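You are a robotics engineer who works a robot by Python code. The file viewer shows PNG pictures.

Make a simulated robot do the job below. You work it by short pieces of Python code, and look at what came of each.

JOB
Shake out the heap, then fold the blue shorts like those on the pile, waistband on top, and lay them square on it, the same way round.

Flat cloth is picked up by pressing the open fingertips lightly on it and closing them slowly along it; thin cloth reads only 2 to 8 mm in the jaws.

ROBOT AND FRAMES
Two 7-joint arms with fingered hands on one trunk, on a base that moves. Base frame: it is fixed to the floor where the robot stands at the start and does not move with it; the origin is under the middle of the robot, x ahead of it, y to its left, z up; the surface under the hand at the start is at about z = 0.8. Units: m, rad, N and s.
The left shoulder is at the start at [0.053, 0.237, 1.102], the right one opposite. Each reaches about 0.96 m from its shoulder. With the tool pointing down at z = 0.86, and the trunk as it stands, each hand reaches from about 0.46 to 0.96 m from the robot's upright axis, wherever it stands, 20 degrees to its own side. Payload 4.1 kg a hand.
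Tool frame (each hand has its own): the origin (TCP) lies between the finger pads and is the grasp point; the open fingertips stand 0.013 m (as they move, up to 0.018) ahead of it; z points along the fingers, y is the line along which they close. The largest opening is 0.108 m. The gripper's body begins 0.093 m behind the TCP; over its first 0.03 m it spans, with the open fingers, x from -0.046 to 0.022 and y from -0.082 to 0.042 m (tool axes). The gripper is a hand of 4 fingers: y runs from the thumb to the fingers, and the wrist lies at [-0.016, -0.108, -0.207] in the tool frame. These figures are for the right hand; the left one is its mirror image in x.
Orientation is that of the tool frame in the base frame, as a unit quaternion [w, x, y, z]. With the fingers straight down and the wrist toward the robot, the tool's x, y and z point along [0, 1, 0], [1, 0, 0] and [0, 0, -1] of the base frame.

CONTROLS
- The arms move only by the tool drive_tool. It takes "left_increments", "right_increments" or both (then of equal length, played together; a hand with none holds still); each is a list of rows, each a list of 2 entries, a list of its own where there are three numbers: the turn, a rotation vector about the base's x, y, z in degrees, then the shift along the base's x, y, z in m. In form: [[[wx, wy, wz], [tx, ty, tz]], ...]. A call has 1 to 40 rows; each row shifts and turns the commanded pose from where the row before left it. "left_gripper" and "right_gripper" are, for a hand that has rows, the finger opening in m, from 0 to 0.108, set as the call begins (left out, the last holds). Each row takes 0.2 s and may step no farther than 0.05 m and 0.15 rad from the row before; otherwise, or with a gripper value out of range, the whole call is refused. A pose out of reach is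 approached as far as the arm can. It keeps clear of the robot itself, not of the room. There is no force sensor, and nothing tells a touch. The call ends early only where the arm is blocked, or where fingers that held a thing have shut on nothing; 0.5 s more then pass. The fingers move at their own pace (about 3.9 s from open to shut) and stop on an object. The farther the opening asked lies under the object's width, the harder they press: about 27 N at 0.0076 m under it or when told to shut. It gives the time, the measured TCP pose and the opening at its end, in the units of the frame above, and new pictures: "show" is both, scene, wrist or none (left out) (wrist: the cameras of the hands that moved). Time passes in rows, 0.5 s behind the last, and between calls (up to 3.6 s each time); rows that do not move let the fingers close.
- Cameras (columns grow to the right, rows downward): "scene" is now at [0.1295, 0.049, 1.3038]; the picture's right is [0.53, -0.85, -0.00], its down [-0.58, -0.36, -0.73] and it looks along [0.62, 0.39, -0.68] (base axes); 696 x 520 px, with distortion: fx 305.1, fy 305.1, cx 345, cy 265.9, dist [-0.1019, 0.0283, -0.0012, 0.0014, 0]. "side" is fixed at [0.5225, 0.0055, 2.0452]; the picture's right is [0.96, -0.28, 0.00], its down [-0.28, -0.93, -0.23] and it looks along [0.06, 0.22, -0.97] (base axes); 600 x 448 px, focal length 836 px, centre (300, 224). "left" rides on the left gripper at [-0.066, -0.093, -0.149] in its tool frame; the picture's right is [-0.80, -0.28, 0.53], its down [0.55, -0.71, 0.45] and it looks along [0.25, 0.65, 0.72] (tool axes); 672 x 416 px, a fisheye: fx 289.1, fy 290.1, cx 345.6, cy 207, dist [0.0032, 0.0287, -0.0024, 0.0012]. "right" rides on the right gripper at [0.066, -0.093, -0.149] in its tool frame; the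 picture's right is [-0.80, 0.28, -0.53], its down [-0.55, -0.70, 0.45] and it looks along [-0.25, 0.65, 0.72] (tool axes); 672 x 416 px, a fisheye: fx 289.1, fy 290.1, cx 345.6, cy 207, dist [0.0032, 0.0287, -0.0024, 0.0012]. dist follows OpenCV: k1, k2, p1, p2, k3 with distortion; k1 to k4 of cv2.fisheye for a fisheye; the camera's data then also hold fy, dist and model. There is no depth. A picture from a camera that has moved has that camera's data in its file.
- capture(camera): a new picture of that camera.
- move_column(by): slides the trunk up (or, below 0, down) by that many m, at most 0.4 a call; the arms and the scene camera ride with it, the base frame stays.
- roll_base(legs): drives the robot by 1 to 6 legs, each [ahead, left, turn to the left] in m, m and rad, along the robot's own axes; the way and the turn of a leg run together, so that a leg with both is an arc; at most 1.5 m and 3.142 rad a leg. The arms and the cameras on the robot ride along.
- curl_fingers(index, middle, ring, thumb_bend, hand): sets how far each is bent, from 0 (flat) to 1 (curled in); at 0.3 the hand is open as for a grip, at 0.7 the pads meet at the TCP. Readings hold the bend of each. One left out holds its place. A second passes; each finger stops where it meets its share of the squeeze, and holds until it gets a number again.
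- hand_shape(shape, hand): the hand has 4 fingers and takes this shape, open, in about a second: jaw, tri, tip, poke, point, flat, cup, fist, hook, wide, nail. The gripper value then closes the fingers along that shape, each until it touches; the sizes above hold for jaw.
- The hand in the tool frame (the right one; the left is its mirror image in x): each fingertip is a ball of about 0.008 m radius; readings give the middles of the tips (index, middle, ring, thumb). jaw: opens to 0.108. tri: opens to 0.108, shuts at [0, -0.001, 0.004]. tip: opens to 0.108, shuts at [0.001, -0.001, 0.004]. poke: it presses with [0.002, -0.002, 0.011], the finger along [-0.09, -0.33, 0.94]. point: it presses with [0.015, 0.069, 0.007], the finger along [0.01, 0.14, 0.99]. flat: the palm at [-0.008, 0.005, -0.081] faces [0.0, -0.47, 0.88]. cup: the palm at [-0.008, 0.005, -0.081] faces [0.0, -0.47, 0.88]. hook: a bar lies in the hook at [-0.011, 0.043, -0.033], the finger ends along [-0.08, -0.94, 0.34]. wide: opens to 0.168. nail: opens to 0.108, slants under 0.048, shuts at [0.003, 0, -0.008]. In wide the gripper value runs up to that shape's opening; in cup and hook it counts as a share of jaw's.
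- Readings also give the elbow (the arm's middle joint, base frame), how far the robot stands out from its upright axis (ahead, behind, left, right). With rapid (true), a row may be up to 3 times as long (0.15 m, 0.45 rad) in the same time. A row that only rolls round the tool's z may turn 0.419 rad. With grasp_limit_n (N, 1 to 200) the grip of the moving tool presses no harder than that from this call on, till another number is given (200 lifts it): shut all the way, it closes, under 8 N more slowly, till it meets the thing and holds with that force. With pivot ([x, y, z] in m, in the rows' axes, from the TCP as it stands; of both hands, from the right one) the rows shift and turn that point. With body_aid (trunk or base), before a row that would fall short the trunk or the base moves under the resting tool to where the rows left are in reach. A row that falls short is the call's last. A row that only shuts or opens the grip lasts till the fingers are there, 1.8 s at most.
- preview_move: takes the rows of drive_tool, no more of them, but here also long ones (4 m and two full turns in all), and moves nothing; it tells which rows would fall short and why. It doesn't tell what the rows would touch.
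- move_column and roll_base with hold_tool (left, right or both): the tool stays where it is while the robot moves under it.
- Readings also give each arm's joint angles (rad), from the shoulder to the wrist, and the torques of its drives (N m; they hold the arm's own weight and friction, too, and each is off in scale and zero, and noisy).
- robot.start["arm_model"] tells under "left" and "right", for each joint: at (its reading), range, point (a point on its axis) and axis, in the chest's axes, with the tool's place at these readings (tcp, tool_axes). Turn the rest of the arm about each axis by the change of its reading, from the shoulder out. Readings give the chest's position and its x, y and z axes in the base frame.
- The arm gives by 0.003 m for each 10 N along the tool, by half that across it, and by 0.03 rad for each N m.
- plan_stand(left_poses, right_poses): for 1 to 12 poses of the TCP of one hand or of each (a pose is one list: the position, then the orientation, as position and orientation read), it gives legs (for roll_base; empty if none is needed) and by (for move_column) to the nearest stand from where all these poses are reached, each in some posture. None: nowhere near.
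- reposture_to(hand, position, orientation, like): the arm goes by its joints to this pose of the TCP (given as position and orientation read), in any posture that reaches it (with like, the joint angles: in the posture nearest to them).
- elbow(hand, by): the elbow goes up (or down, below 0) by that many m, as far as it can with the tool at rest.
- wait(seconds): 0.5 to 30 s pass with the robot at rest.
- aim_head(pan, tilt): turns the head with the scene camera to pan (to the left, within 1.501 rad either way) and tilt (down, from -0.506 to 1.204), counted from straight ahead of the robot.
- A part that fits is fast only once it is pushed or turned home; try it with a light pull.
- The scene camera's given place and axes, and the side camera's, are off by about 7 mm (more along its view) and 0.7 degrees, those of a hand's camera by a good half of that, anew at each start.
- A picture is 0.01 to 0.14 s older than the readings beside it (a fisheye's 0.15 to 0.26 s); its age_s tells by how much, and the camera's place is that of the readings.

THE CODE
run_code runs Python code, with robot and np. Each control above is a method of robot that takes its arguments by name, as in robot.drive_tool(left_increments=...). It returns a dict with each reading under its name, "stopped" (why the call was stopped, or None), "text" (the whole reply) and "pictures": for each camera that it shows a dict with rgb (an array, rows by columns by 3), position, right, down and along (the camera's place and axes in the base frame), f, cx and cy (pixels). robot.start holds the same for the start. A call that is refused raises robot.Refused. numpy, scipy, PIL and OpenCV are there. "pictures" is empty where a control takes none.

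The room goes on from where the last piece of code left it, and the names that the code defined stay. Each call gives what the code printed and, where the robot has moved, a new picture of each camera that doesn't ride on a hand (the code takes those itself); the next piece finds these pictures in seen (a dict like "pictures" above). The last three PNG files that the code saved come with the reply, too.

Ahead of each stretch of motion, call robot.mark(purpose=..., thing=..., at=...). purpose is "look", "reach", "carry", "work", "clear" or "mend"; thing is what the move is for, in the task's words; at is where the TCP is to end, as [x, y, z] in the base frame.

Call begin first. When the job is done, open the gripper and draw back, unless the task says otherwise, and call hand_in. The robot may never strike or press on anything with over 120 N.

Request:
begin()

```text
The code runs in /workdir/runs/start0.
time: 0.0
left_position: [0.4844, 0.398, 1.0378]
left_orientation: [0.0, 0.707, 0.707, -0.001]
left_gripper_width: 0.1077
left_shape: jaw
left_bend: [0.3, 0.3, 0.3, 0.3]
left_fingertips: [[-0.0081, 0.0605, 0.004], [0.0102, 0.0617, 0.0039], [0.0275, 0.0618, 0.0007], [0.0063, -0.0606, 0.0019]]
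left_joint angles: [-0.894, 1.874, 1.129, 2.374, 1.422, -1.1, 0.974]
left_joint torques: [7.51, 9.94, 12.92, -3.94, -1.71, 0.43, -0.11]
left_elbow: [0.085, 0.6, 1.223]
right_position: [0.56, -0.0476, 1.1106]
right_orientation: [-0.001, 0.708, 0.706, -0.001]
right_gripper_width: 0.108
right_shape: jaw
right_bend: [0.3, 0.3, 0.3, 0.3]
right_fingertips: [[0.0091, 0.061, 0.0045], [-0.0109, 0.0613, 0.0046], [-0.028, 0.0624, 0.0003], [-0.0068, -0.0605, 0.0017]]
right_joint angles: [1.749, 0.878, -0.997, 1.805, -1.805, 1.717, -1.881]
right_joint torques: [25.81, 8.58, 9.66, -4.95, 0.22, -0.31, 0.09]
right_elbow: [0.418, -0.388, 1.246]
trunk travel left (down, up): [-0.6, 0.34]
robot x, y, heading: [0.0001, 0.0007, -0.001]
stands out: [0.64, 0.29, 0.68, 0.46]
chest position: [0.0035, 0.0014, 1.0934]
chest axes: [[1.0, 0.0, -0.0032], [0.0, 1.0, -0.0013], [0.0032, 0.0013, 1.0]]
head pan, tilt: [0.56, 0.749]
at 0 s; pictures: scene, side
```

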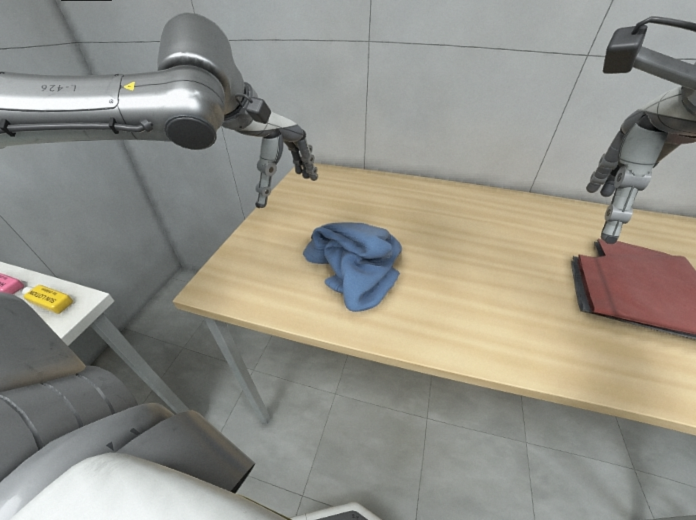

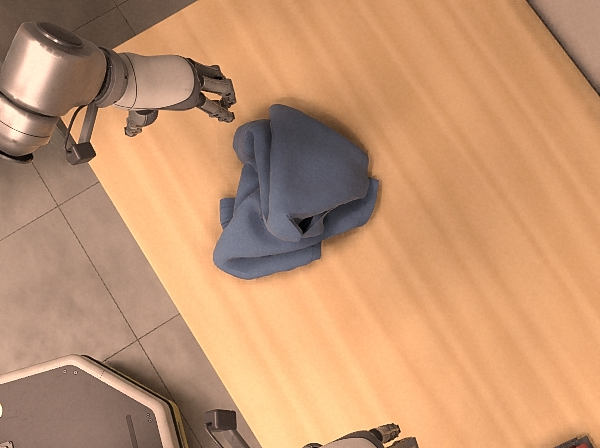

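```python
import numpy as np, cv2, json
from PIL import Image
print(robot.start.keys())
for k,v in robot.start.items():
    if k not in('pictures',): print(k, v if k!='text' else '')
for k,p in robot.start['pictures'].items():
    print(k,{a:b for a,b in p.items() if a!='rgb'}, p['rgb'].shape)
r=robot.capture(camera='right'); 
print(r.keys())
pr=r['pictures']['right']; print({a:b for a,b in pr.items() if a!='rgb'})
Image.fromarray(pr['rgb']).resize((1344,832),Image.LANCZOS).save('r0.png')
pl=robot.capture(camera='left')['pictures']['left']
Image.fromarray(pl['rgb']).resize((1344,832),Image.LANCZOS).save('l0.png')
ps=robot.capture(camera='scene')['pictures']['scene']
Image.fromarray(ps['rgb']).resize((1392,1040),Image.LANCZOS).save('s0.png')
```

```text
dict_keys(['stopped', 'text', 'time', 'left_position', 'left_orientation', 'left_gripper_width', 'left_shape', 'left_bend', 'left_fingertips', 'left_joint angles', 'left_joint torques', 'left_elbow', 'right_position', 'right_orientation', 'right_gripper_width', 'right_shape', 'right_bend', 'right_fingertips', 'right_joint angles', 'right_joint torques', 'right_elbow', 'trunk travel left (down, up)', 'robot x, y, heading', 'stands out', 'chest position', 'chest axes', 'head pan, tilt', 'pictures', 'arm_model'])
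stopped None
text 
time 0.0
left_position [0.4844, 0.398, 1.0378]
left_orientation [0.0, 0.707, 0.707, -0.001]
left_gripper_width 0.1077
left_shape jaw
left_bend [0.3, 0.3, 0.3, 0.3]
left_fingertips [[-0.0081, 0.0605, 0.004], [0.0102, 0.0617, 0.0039], [0.0275, 0.0618, 0.0007], [0.0063, -0.0606, 0.0019]]
left_joint angles [-0.894, 1.874, 1.129, 2.374, 1.422, -1.1, 0.974]
left_joint torques [7.51, 9.94, 12.92, -3.94, -1.71, 0.43, -0.11]
left_elbow [0.085, 0.6, 1.223]
right_position [0.56, -0.0476, 1.1106]
right_orientation [-0.001, 0.708, 0.706, -0.001]
right_gripper_width 0.108
right_shape jaw
right_bend [0.3, 0.3, 0.3, 0.3]
right_fingertips [[0.0091, 0.061, 0.0045], [-0.0109, 0.0613, 0.0046], [-0.028, 0.0624, 0.0003], [-0.0068, -0.0605, 0.0017]]
right_joint angles [1.749, 0.878, -0.997, 1.805, -1.805, 1.717, -1.881]
right_joint torques [25.81, 8.58, 9.66, -4.95, 0.22, -0.31, 0.09]
right_elbow [0.418, -0.388, 1.246]
trunk travel left (down, up) [-0.6, 0.34]
robot x, y, heading [0.0001, 0.0007, -0.001]
stands out [0.64, 0.29, 0.68, 0.46]
chest position [0.0035, 0.0014, 1.0934]
chest axes [[1.0, 0.0, -0.0032], [0.0, 1.0, -0.0013], [0.0032, 0.0013, 1.0]]
head pan, tilt [0.56, 0.749]
arm_model {'left': {'at': [-0.89431, 1.87518, 1.12975, 2.37312, 1.42314, -1.09991, 0.97442], 'range': [[-1.15192, 2.96706], [-0.40143, 2.56563], [-2.56563, 2.56563], [0.03491, 2.51327], [-2.86234, 2.86234], [-2.00713, 2.00713], [-3.00197, 3.00197]], 'point': [[0.0665, 0.1642, 0.0007], [0.0495, 0.2354, 0.0085], [0.0498, 0.345, 0.0429], [0.0811, 0.5984, 0.1303], [0.1743, 0.5398, 0.1357], [0.3684, 0.411, 0.1552], [0.4017, 0.4111, 0.1114]], 'axis': [[0.001, -0.955, -0.2968], [0.6285, 0.2314, -0.7426], [-0.0024, -0.9541, -0.2994], [0.2364, 0.2904, -0.9273], [-0.6736, 0.7367, 0.059], [-0.6579, -0.5613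, -0.5021], [-0.6058, -0.0018, 0.7956]], 'slides': [False, False, False, False, False, False, False], 'tcp': [0.4777, 0.3953, -0.0513], 'tool_axes': [[-0.0008, 1.0, 0.0016], [1.0, 0.0008, 0.0049], [0.0049, 0.0016, -1.0]]}, 'right': {'at': [1.7483, 0.87755, -0.99711, 1.80537, -1.8045, 1.71671, -1.88146], 'range': [[-1.15192, 2.96706], [-0.40143, 2.56563], [-2.56563, 2.56563], [0.03491, 2.51327], [-2.86234, 2.86234], [-2.00713, 2.00713], [-3.00197, 3.00197]], 'point': [[0.0665, -0.1671, 0.0003], [0.0878, -0.2332, 0.0247], [0.1824, -0.2881, 0.0597], [0.4144, -0.3894, 0.1534], [0.4584, -0.2983, 0.1973], [0.4435, -0.067, 0.2272], [0.4768, -0.0669, 0.1835]], 'axis': [[-0.0009, -0.9557, 0.2943], [0.1795, -0.2896, -0.9402], [0.8237, -0.4783, 0.3046], [-0.4427, -0.2066, 0.8725], [0.1533, 0.9413, 0.3007], [-0.757, 0.3075, -0.5766], [0.6062, 0.001, -0.7953]], 'slides': [False, False, False, False, False, False, False], 'tcp': [0.5529, -0.0505, 0.0209], 'tool_axes': [[0.0009, 1.0, 0.0019], [1.0, -0.0009, 0.0055], [0.0055, 0.0019, -1.0]]}}
scene {'position': array([0.1295, 0.049 , 1.3038]), 'right': array([ 5.316e-01, -8.470e-01, -6.000e-04]), 'down': array([-0.5789, -0.3629, -0.7302]), 'along': array([ 0.6182,  0.3885, -0.6833]), 'f': 305.1, 'cx': 345.0, 'cy': 265.9, 'fy': 305.1, 'dist': array([-0.1019,  0.0283, -0.0012,  0.0014,  0.    ]), 'model': 'radial', 'age_s': 0.073} (520, 696, 3)
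right {'position': array([0.4659, 0.0182, 1.2595]), 'right': array([ 0.2841, -0.7976,  0.5322]), 'down': array([-0.7071, -0.5491, -0.4455]), 'along': array([ 0.6476, -0.2498, -0.7199]), 'f': 289.1, 'cx': 345.6, 'cy': 207.0, 'fy': 290.1, 'dist': array([ 0.0032,  0.0287, -0.0024,  0.0012]), 'model': 'fisheye', 'age_s': 0.245} (416, 672, 3)
left {'position': array([0.3921, 0.3332, 1.1879]), 'right': array([-0.2836, -0.7987, -0.5308]), 'down': array([-0.7078,  0.5478, -0.446 ]), 'along': array([ 0.6471,  0.2491, -0.7206]), 'f': 289.1, 'cx': 345.6, 'cy': 207.0, 'fy': 290.1, 'dist': array([ 0.0032,  0.0287, -0.0024,  0.0012]), 'model': 'fisheye', 'age_s': 0.187} (416, 672, 3)
side {'position': array([0.5225, 0.0055, 2.0452]), 'right': array([ 0.959 , -0.2833,  0.    ]), 'down': array([-0.2758, -0.9337, -0.2283]), 'along': array([ 0.0647,  0.2189, -0.9736]), 'f': 836.0, 'cx': 300.0, 'cy': 224.0, 'age_s': 0.08} (448, 600, 3)
dict_keys(['stopped', 'text', 'taken', 'pictures'])
{'position': array([0.4659, 0.0182, 1.2595]), 'right': array([ 0.2841, -0.7976,  0.5322]), 'down': array([-0.7071, -0.5491, -0.4455]), 'along': array([ 0.6476, -0.2498, -0.7199]), 'f': 289.1, 'cx': 345.6, 'cy': 207.0, 'fy': 290.1, 'dist': array([ 0.0032,  0.0287, -0.0024,  0.0012]), 'model': 'fisheye', 'age_s': 0.245}
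at 0 s; pictures: r0.png, l0.png, s0.png
```

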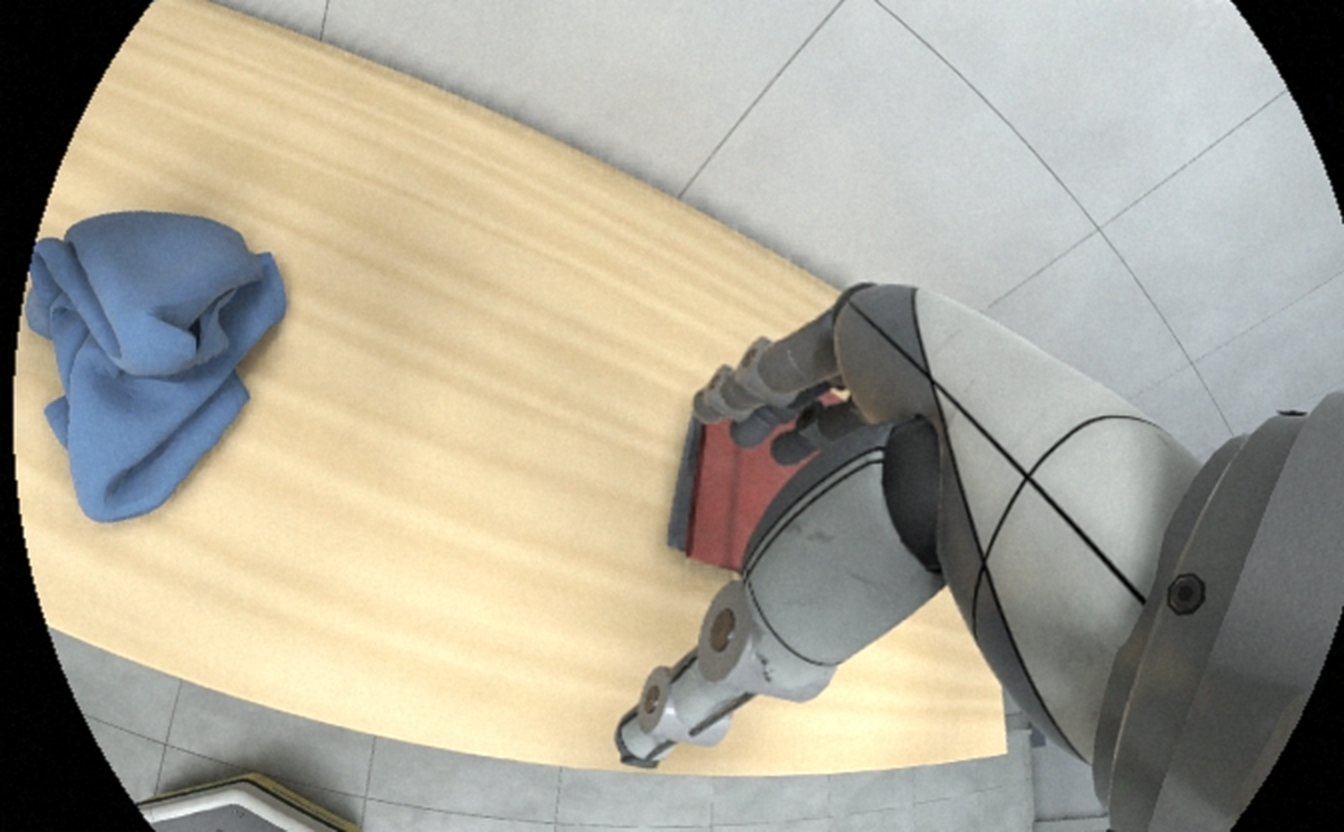

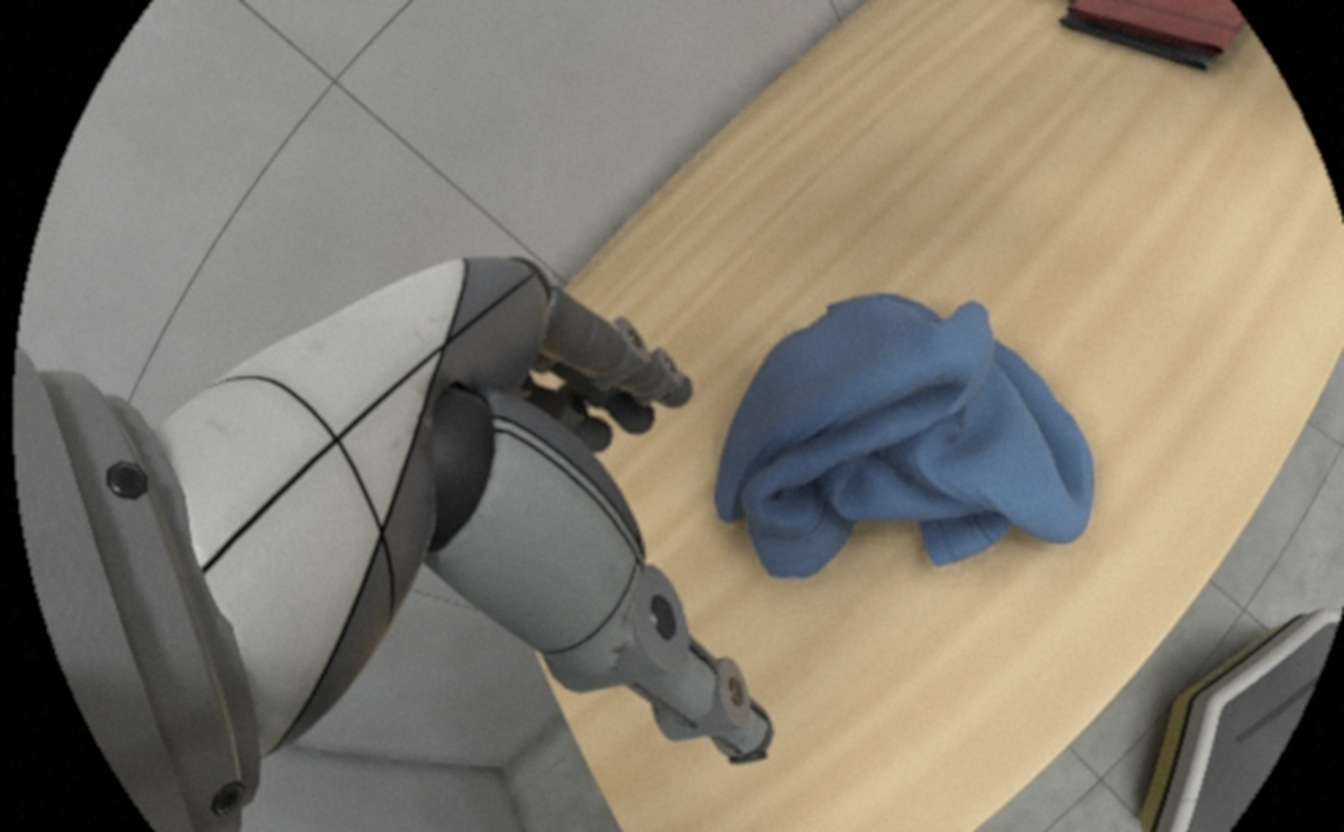

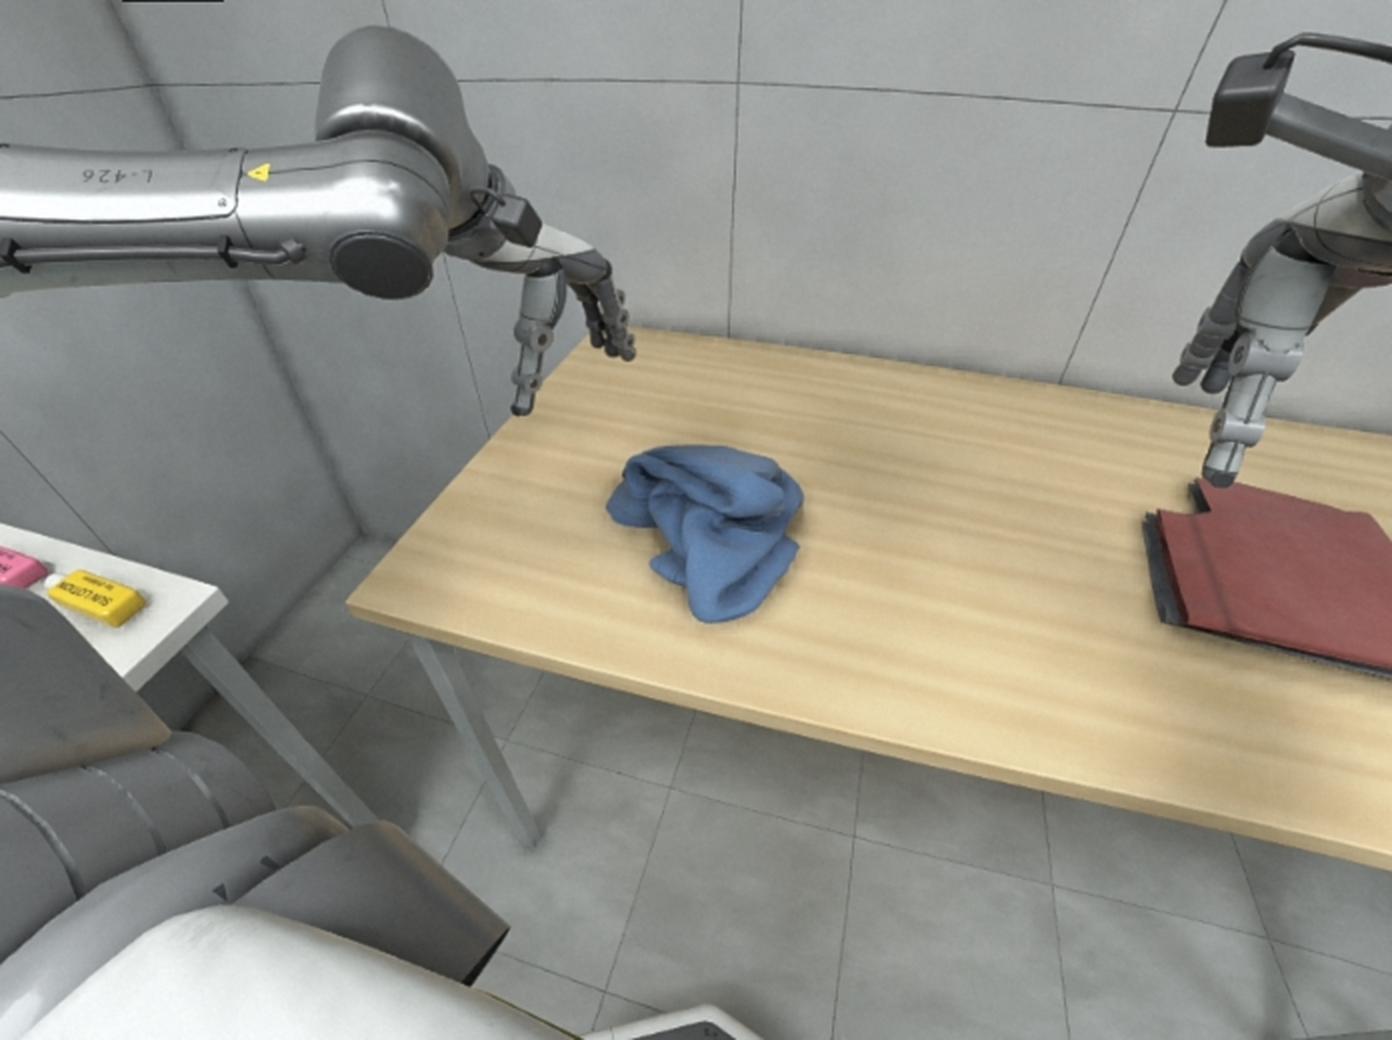

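```python
from scipy.spatial.transform import Rotation as Rot
def Rc(p): return np.array([p['right'],p['down'],p['along']],float)
def proj(p,P):
    P=np.asarray(P,float); sh=P.shape[:-1]; P=P.reshape(-1,3)
    c=(P-p['position'])@Rc(p).T
    fx=p['f']; fy=p.get('fy',fx); m=p.get('model',None)
    if m=='fisheye':
        r=np.hypot(c[:,0],c[:,1]); th=np.arctan2(r,c[:,2]); k=p['dist']
        td=th*(1+k[0]*th**2+k[1]*th**4+k[2]*th**6+k[3]*th**8)
        x=td*c[:,0]/np.maximum(r,1e-9); y=td*c[:,1]/np.maximum(r,1e-9)
        bad=th>1.4
    else:
        x=c[:,0]/c[:,2]; y=c[:,1]/c[:,2]; bad=c[:,2]<=0.01
        if m=='radial':
            k1,k2,p1,p2,k3=p['dist']; r2=x*x+y*y; g=1+k1*r2+k2*r2*r2+k3*r2**3
            bad|=r2>4
            x,y=x*g+2*p1*x*y+p2*(r2+2*x*x), y*g+p1*(r2+2*y*y)+2*p2*x*y
    uv=np.stack([fx*x+p['cx'],fy*y+p['cy']],-1); uv[bad]=-1000
    return uv.reshape(sh+(2,))
def ray(p,u,v):
    fx=p['f']; fy=p.get('fy',fx); m=p.get('model',None)
    K=np.array([[fx,0,p['cx']],[0,fy,p['cy']],[0,0,1.]])
    pt=np.array([[[u,v]]],float)
    if m=='fisheye': xy=cv2.fisheye.undistortPoints(pt,K,np.array(p['dist'],float))[0,0]
    elif m=='radial': xy=cv2.undistortPointsIter(pt,K,np.array(p['dist'],float),None,None,(3,100,1e-9))[0,0]
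    else: xy=np.array([(u-p['cx'])/fx,(v-p['cy'])/fy])
    d=np.array([xy[0],xy[1],1.])@Rc(p); return d/np.linalg.norm(d)
def unp(p,u,v,z=0.8):
    d=ray(p,u,v); return p['position']+d*(z-p['position'][2])/d[2]
def tri(obs):
    A=np.zeros((3,3)); b=np.zeros(3)
    for p,u,v in obs:
        d=ray(p,u,v); M=np.eye(3)-np.outer(d,d); A+=M; b+=M@p['position']
    X=np.linalg.solve(A,b)
    return X,[float(np.round(np.linalg.norm(np.cross(X-p['position'],ray(p,u,v))),4)) for p,u,v in obs]
S0=robot.start['pictures']['scene']; D0=robot.start['pictures']['side']
for n,(u,v) in dict(nearleft=(173.5,301),farleft=(302,163.5),near2=(695,428),far2=(695,216)).items(): print(n,unp(S0,u,v))
print('side',unp(D0,58,118),unp(D0,255,447),unp(D0,115,48),unp(D0,197,0),unp(D0,526,0),unp(D0,599,98))
print('right',unp(pr,503,376),unp(pr,300,386),unp(pr,25,314),unp(pr,100,0),unp(pr,400,135))
print(tri([(S0,324.5,281.5),(pl,468,282),(D0,220,200)]))
print(tri([(S0,399,273),(pr,125,199),(D0,321,259)]))
```

```text
nearleft [0.28596705 0.5975037  0.8       ]
farleft [0.98520226 0.78194731 0.8       ]
near2 [ 0.55861465 -0.3535547   0.8       ]
far2 [ 1.38898999 -0.50405428  0.8       ]
side [0.28795335 0.5581972  0.8       ] [ 0.44969031 -0.01244887  0.8       ] [0.40214791 0.64880809 0.8       ] [0.55040047 0.6932892  0.8       ] [1.06544929 0.54113765 0.8       ] [1.11813808 0.34796149 0.8       ]
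right [ 0.68402197 -0.79011016  0.8       ] [ 0.5036316  -0.18259085  0.8       ] [0.38461697 0.23085343 0.8       ] [0.99326452 0.75199795 0.8       ] [ 1.27478626 -0.22339132  0.8       ]
(array([0.50062087, 0.34481781, 0.81765659]), [0.0077, 0.0008, 0.0071])
(array([0.61932687, 0.21513507, 0.81027953]), [0.005, 0.0038, 0.0072])
at 0 s; pictures: none, as the robot has not moved
```

```python
TH=np.radians(16.0)
EX=np.array([np.cos(TH),np.sin(TH),0]); EY=np.array([-np.sin(TH),np.cos(TH),0]); EZ=np.array([0,0,1.])
RT=np.array([EX,EY,EZ]).T   # table->base
def T2B(p): return np.asarray(p,float)@RT.T
def B2T(p): return np.asarray(p,float)@RT
def top(p,xr=(0.35,1.25),yr=(-1.05,0.6),z=0.8,s=800,grid=0.1,name=None,gain=1.0):
    H=int((xr[1]-xr[0])*s); W=int((yr[1]-yr[0])*s)
    X=xr[1]-(np.arange(H)+.5)/s; Y=yr[1]-(np.arange(W)+.5)/s
    XX,YY=np.meshgrid(X,Y,indexing='ij')
    P=T2B(np.stack([XX,YY,np.full_like(XX,z)],-1))
    uv=proj(p,P).astype(np.float32)
    im=cv2.remap(p['rgb'],uv[...,0],uv[...,1],cv2.INTER_CUBIC)
    im=np.ascontiguousarray(np.clip(im.astype(float)*gain,0,255).astype(np.uint8))
    if grid:
        ov=im.copy()
        for x in np.arange(np.ceil(xr[0]/grid)*grid,xr[1],grid):
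            r=int((xr[1]-x)*s); cv2.line(ov,(0,r),(W,r),(255,255,255),1); cv2.putText(im,'%.2f'%x,(2,r-2),0,0.45,(255,0,0),1); cv2.putText(ov,'%.2f'%x,(2,r-2),0,0.45,(255,0,0),1)
        for y in np.arange(np.ceil(yr[0]/grid)*grid,yr[1],grid):
            c=int((yr[1]-y)*s); cv2.line(ov,(c,0),(c,H),(255,255,255),1); cv2.putText(im,'%.2f'%y,(c+2,12),0,0.45,(255,0,0),1); cv2.putText(ov,'%.2f'%y,(c+2,12),0,0.45,(255,0,0),1)
        im=cv2.addWeighted(im,0.75,ov,0.25,0)
    if name: Image.fromarray(im).save(name)
    return im
def crop(p,box,k=4,name='c.png',gamma=1.0):
    a=p['rgb'][box[1]:box[3],box[0]:box[2]]
    a=(255*(a/255.)**gamma).astype(np.uint8)
    im=Image.fromarray(a).resize((a.shape[1]*k,a.shape[0]*k),Image.BICUBIC)
    if name: im.save(name)
    return np.array(im)
robot.mark(purpose='look',thing='the pile',at=[0.56,-0.0476,1.1106])
r=robot.aim_head(pan=-0.35,tilt=0.62)
S1=r['pictures']['scene']
top(S1,name='t1.png')
top(D0,name='t2.png')
crop(S1,(200,130,560,400),4,'c.png')
```

```text
at 2 s; pictures: scene, side, t1.png, t2.png, c.png
```

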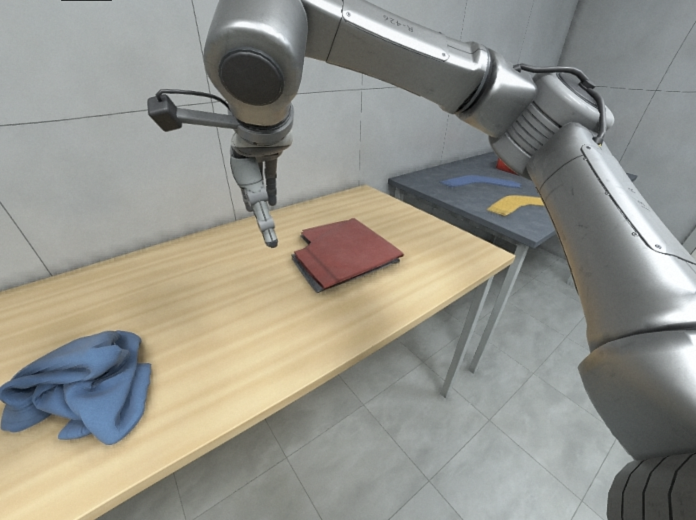

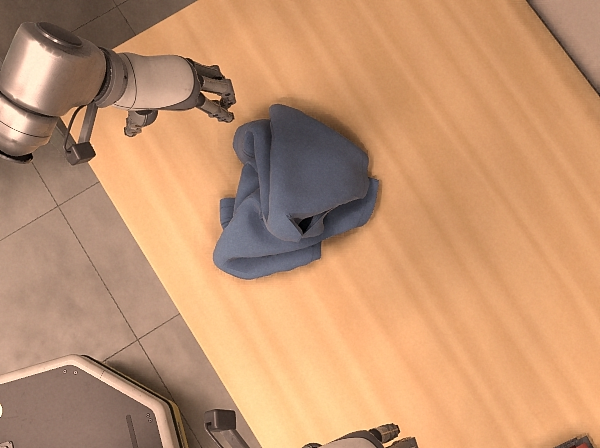

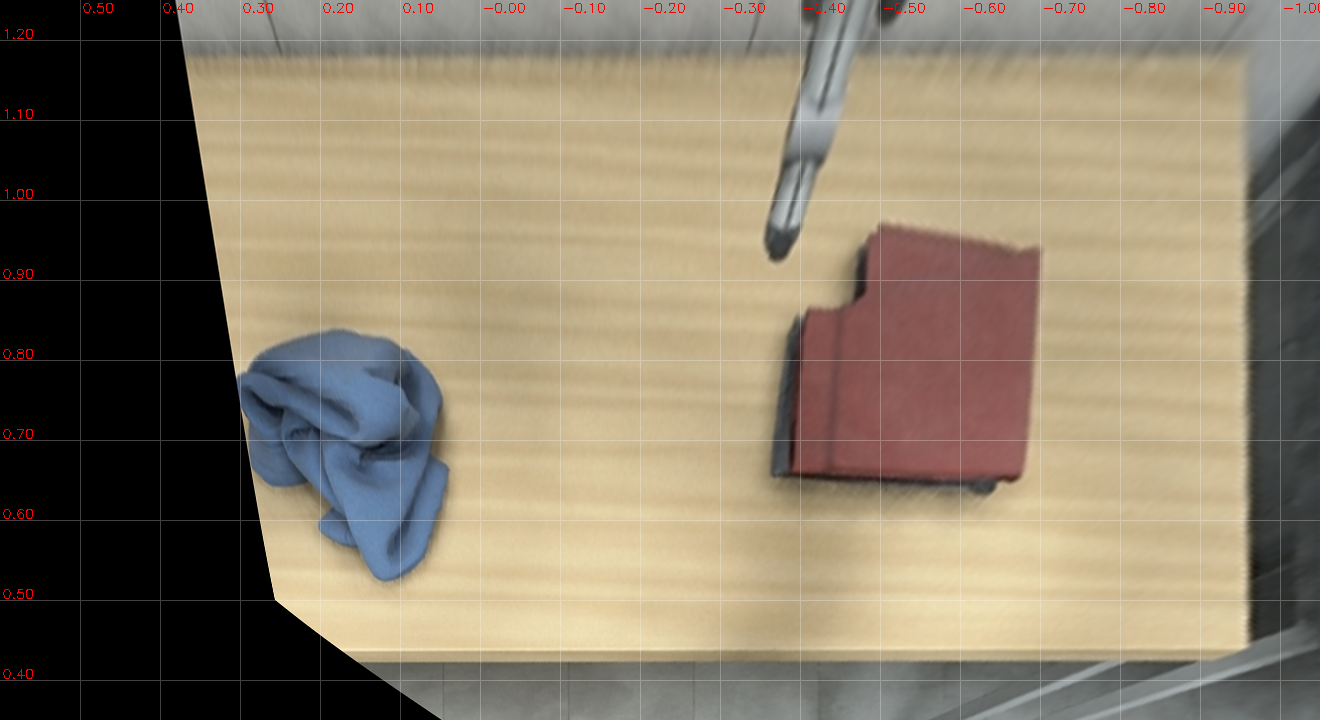

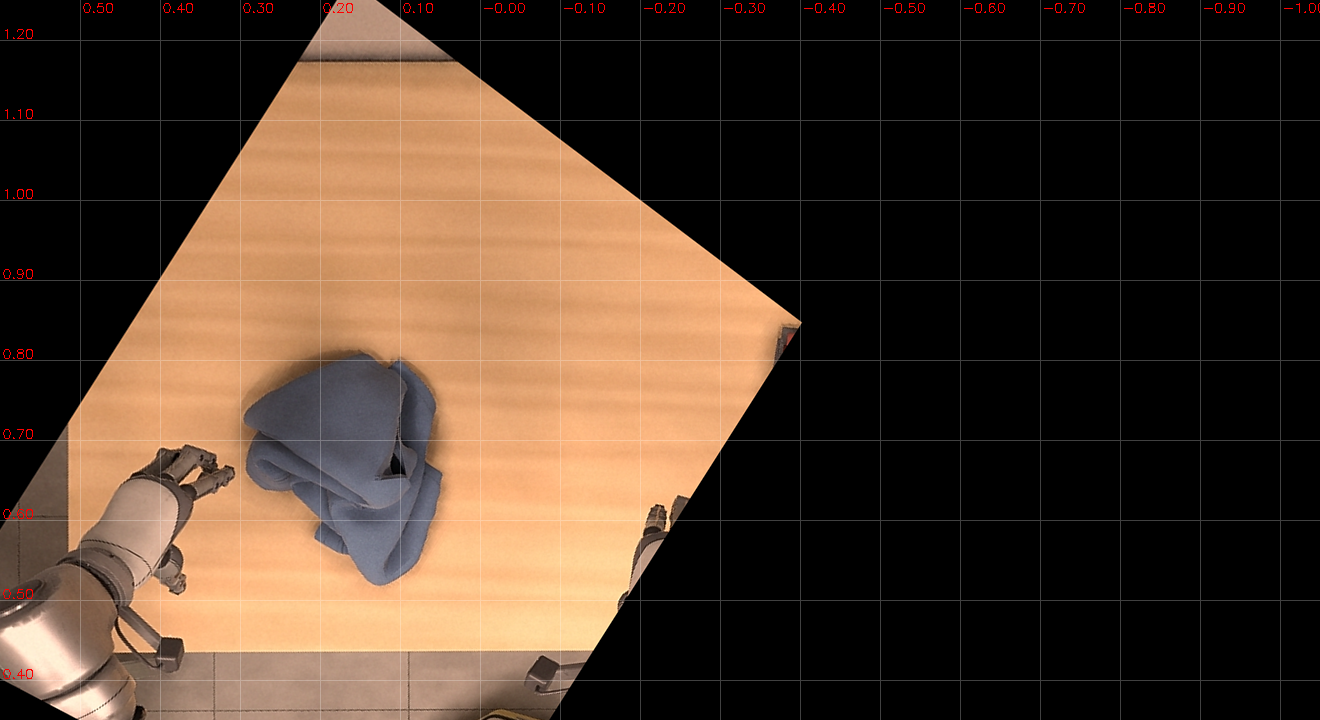

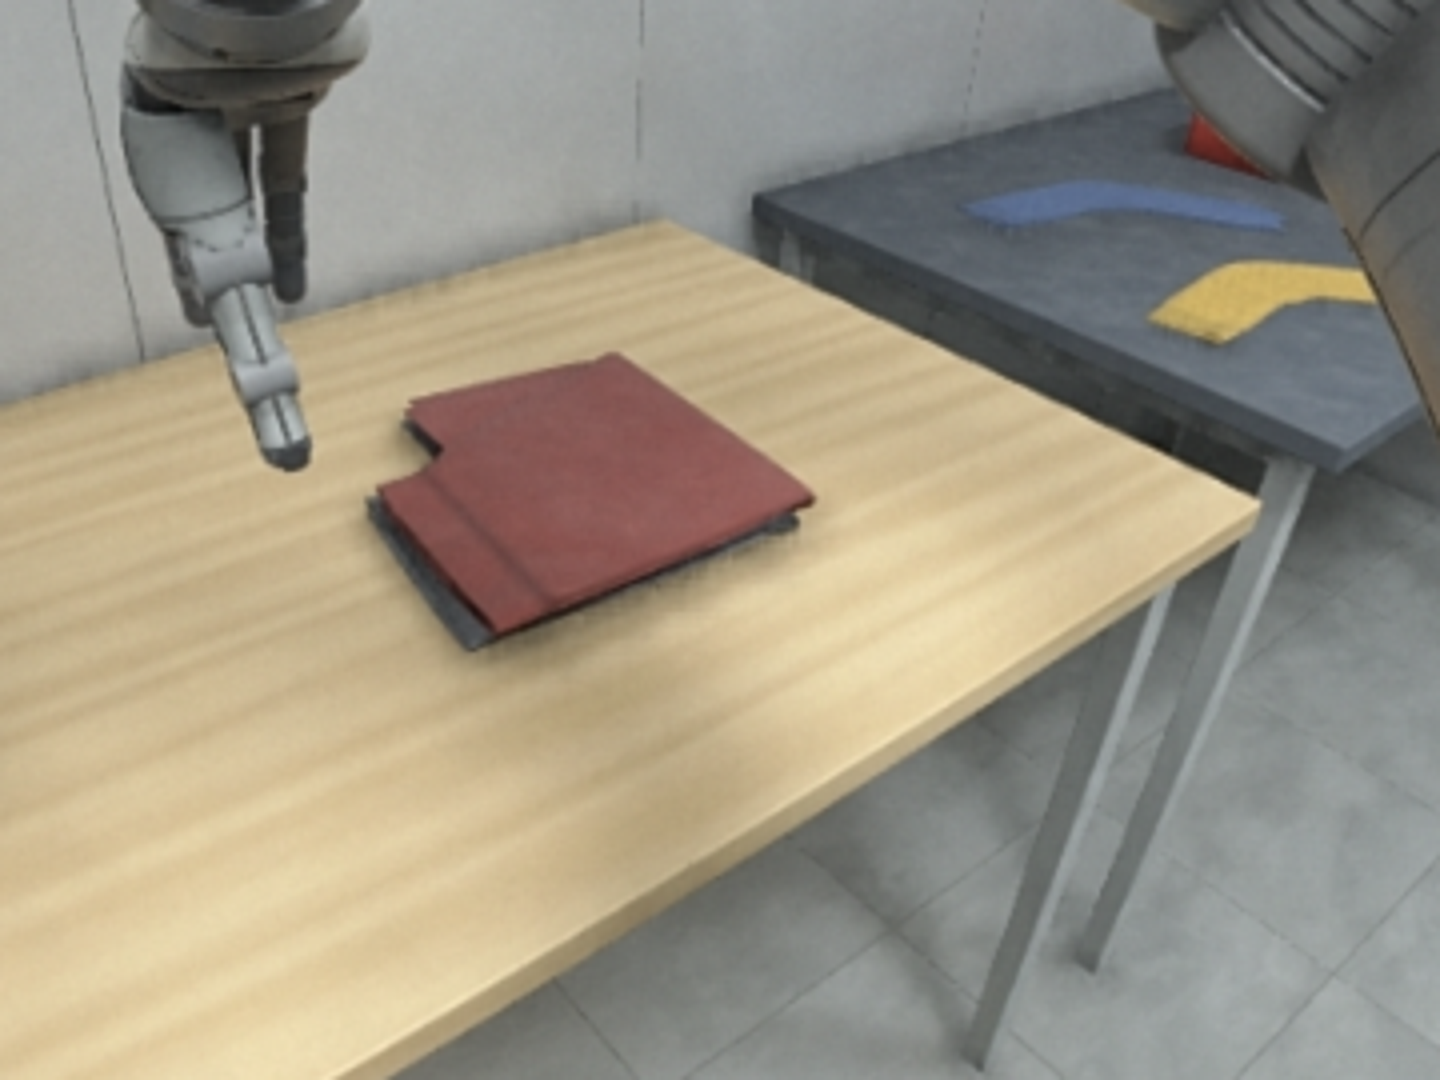

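```python
def cap(cam,n=6):
    ps=[robot.capture(camera=cam)['pictures'][cam] for _ in range(n)]
    p=dict(ps[-1]); p['rgb']=np.mean([q['rgb'].astype(float) for q in ps],0).round().astype(np.uint8); return p
def enh(p,box,k=5,name='c.png',lo=1,hi=99,mask_blue=True):
    a=p['rgb'][box[1]:box[3],box[0]:box[2]].astype(float)
    g=a.mean(-1); m=(a[...,2]>a[...,0]*0.95) if mask_blue else np.ones(g.shape,bool)
    if m.sum()<20: m[:]=True
    l,h=np.percentile(g[m],[lo,hi]); l*=0.7; h*=1.25
    a=np.clip((a-l)/(h-l),0,1)*255
    im=Image.fromarray(a.astype(np.uint8)).resize((a.shape[1]*k,a.shape[0]*k),Image.LANCZOS)
    if name: im.save(name)
    return np.array(im)
D=cap('side'); L=cap('left'); R=cap('right'); S=cap('scene')
print(D['rgb'].shape, robot.start['time'])
enh(D,(200,90,400,290),5,'a.png'); enh(L,(345,135,560,300),6,'b.png'); enh(R,(5,95,160,270),6,'c.png')
```

```text
(448, 600, 3) 0.0
at 2 s; pictures: a.png, b.png, c.png
```

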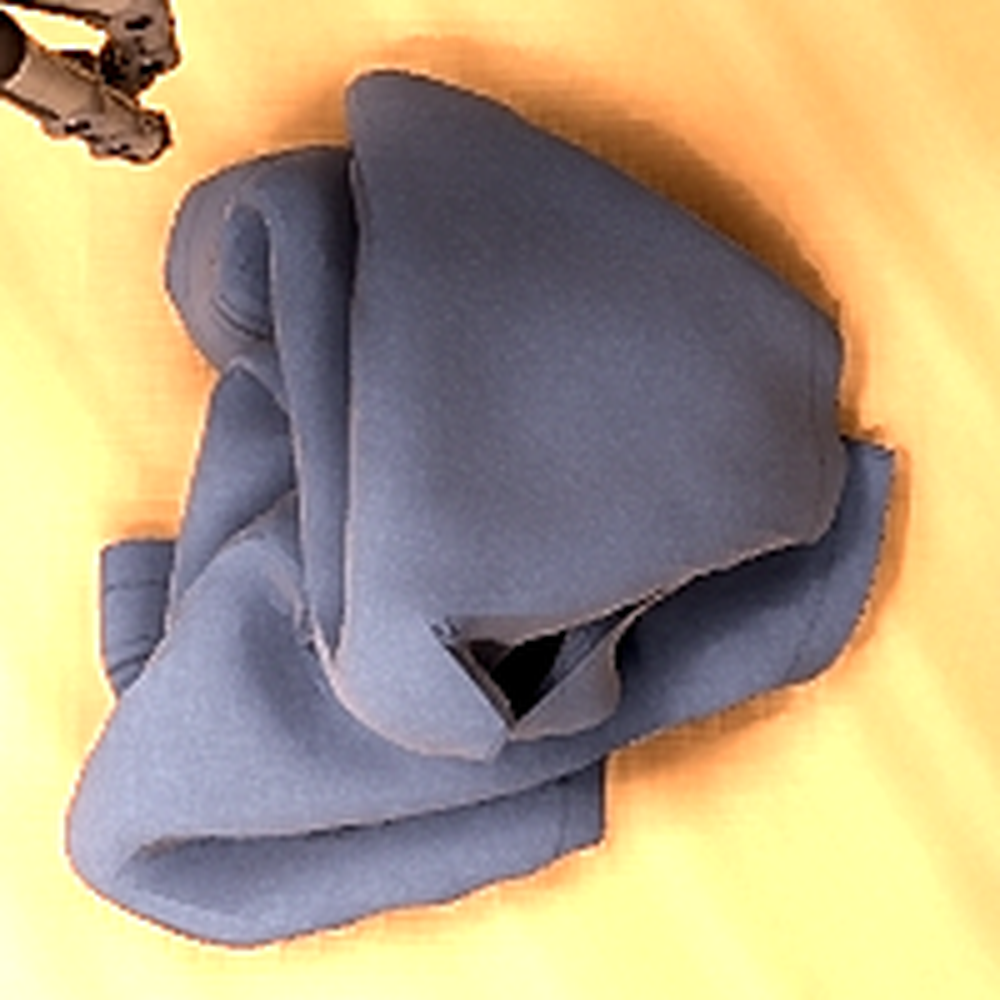

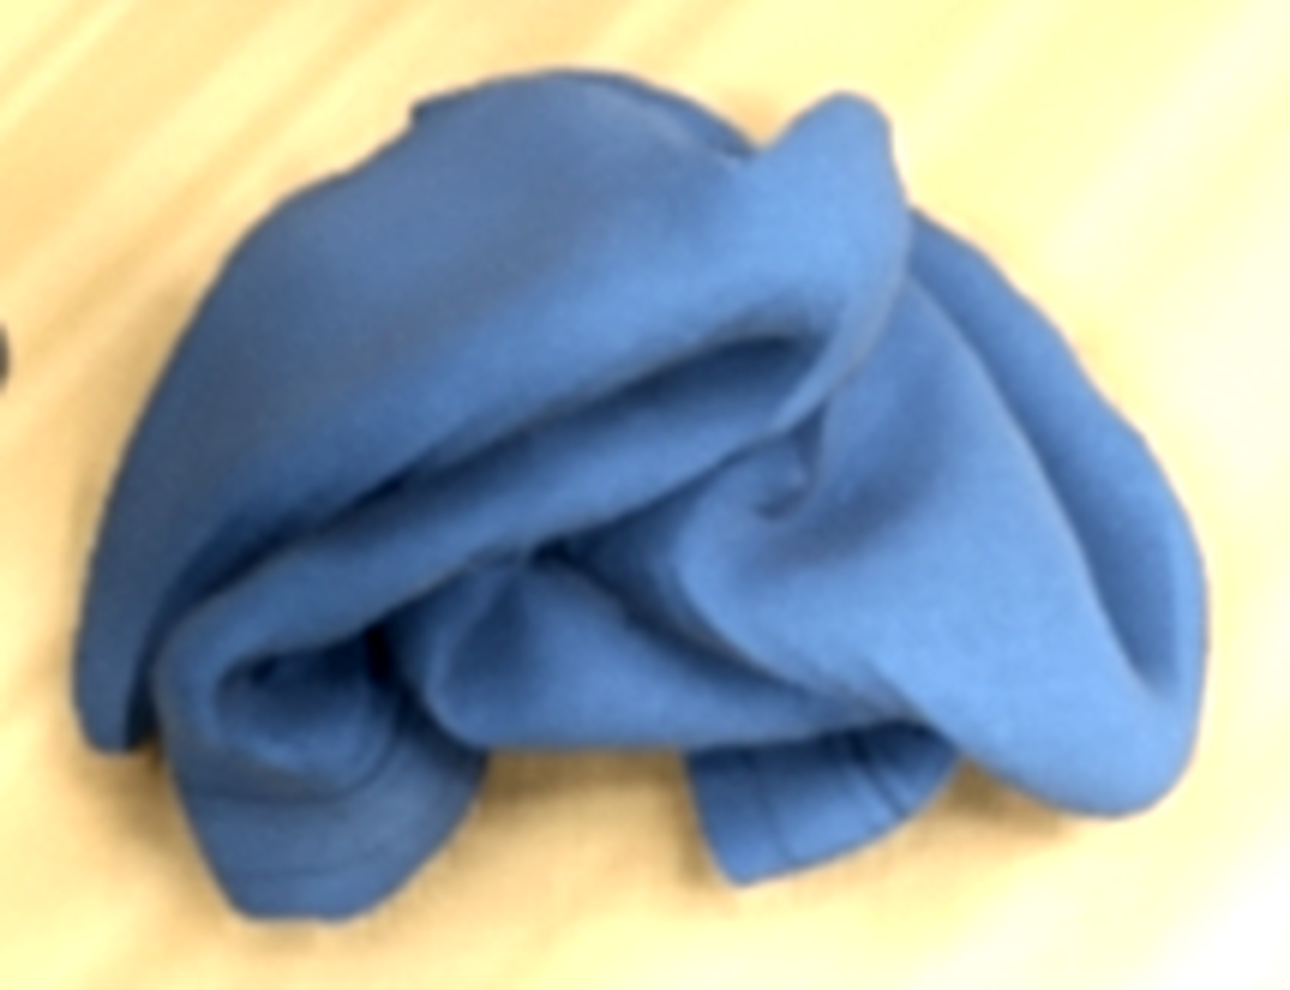

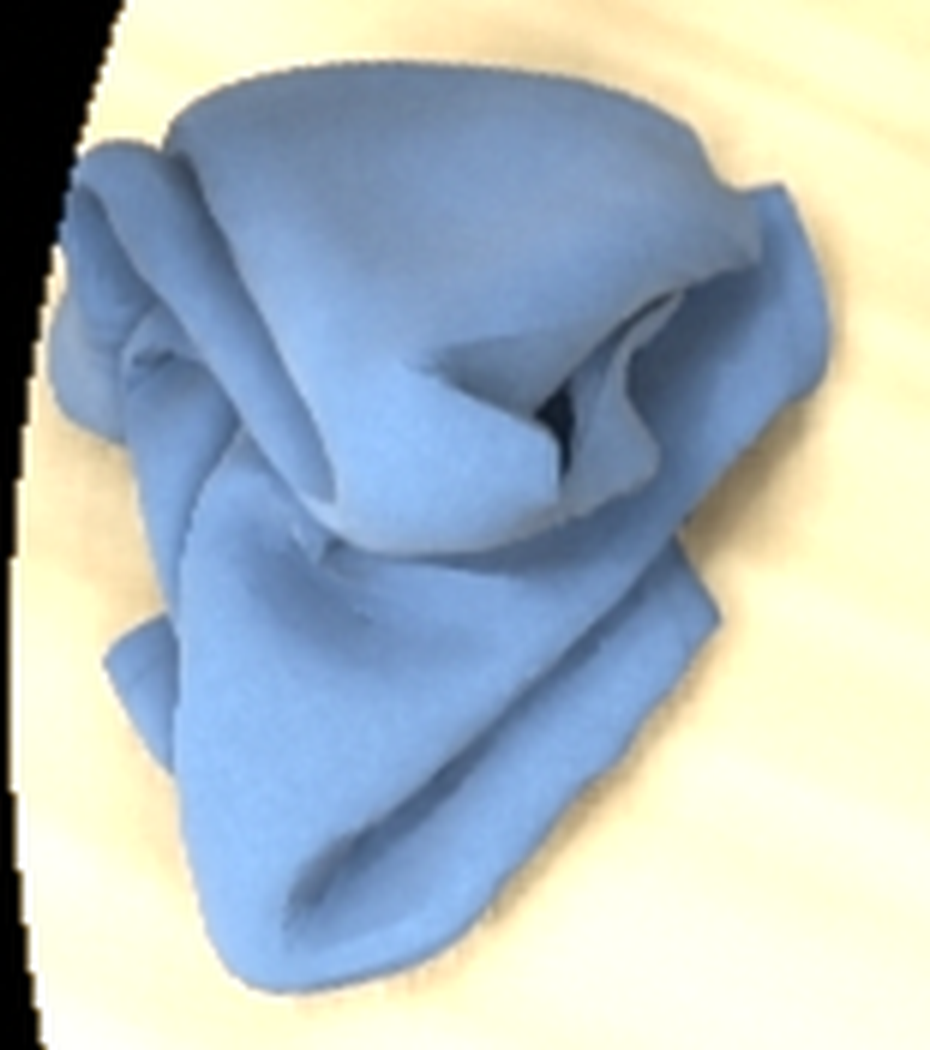

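```python
im=top(S,xr=(0.55,1.0),yr=(-0.75,-0.3),z=0.825,s=2000,grid=0.05,name='a.png',gain=1.6)
enh(S,(280,205,415,305),9,'b.png',mask_blue=False,hi=45)
enh(S,(0,320,165,455),7,'c.png')
print(tri([(S,319.5,291.5),(S0,583,312),(pr,335,273)]))
print(tri([(S,324,288),(S0,593,312),(pr,344,278)]))
```

```text
(array([ 0.71860038, -0.17266543,  0.81160961]), [0.0016, 0.0045, 0.0059])
(array([ 0.70872244, -0.18368454,  0.82913281]), [0.0008, 0.0044, 0.0042])
at 2 s; pictures: a.png, b.png, c.png
```

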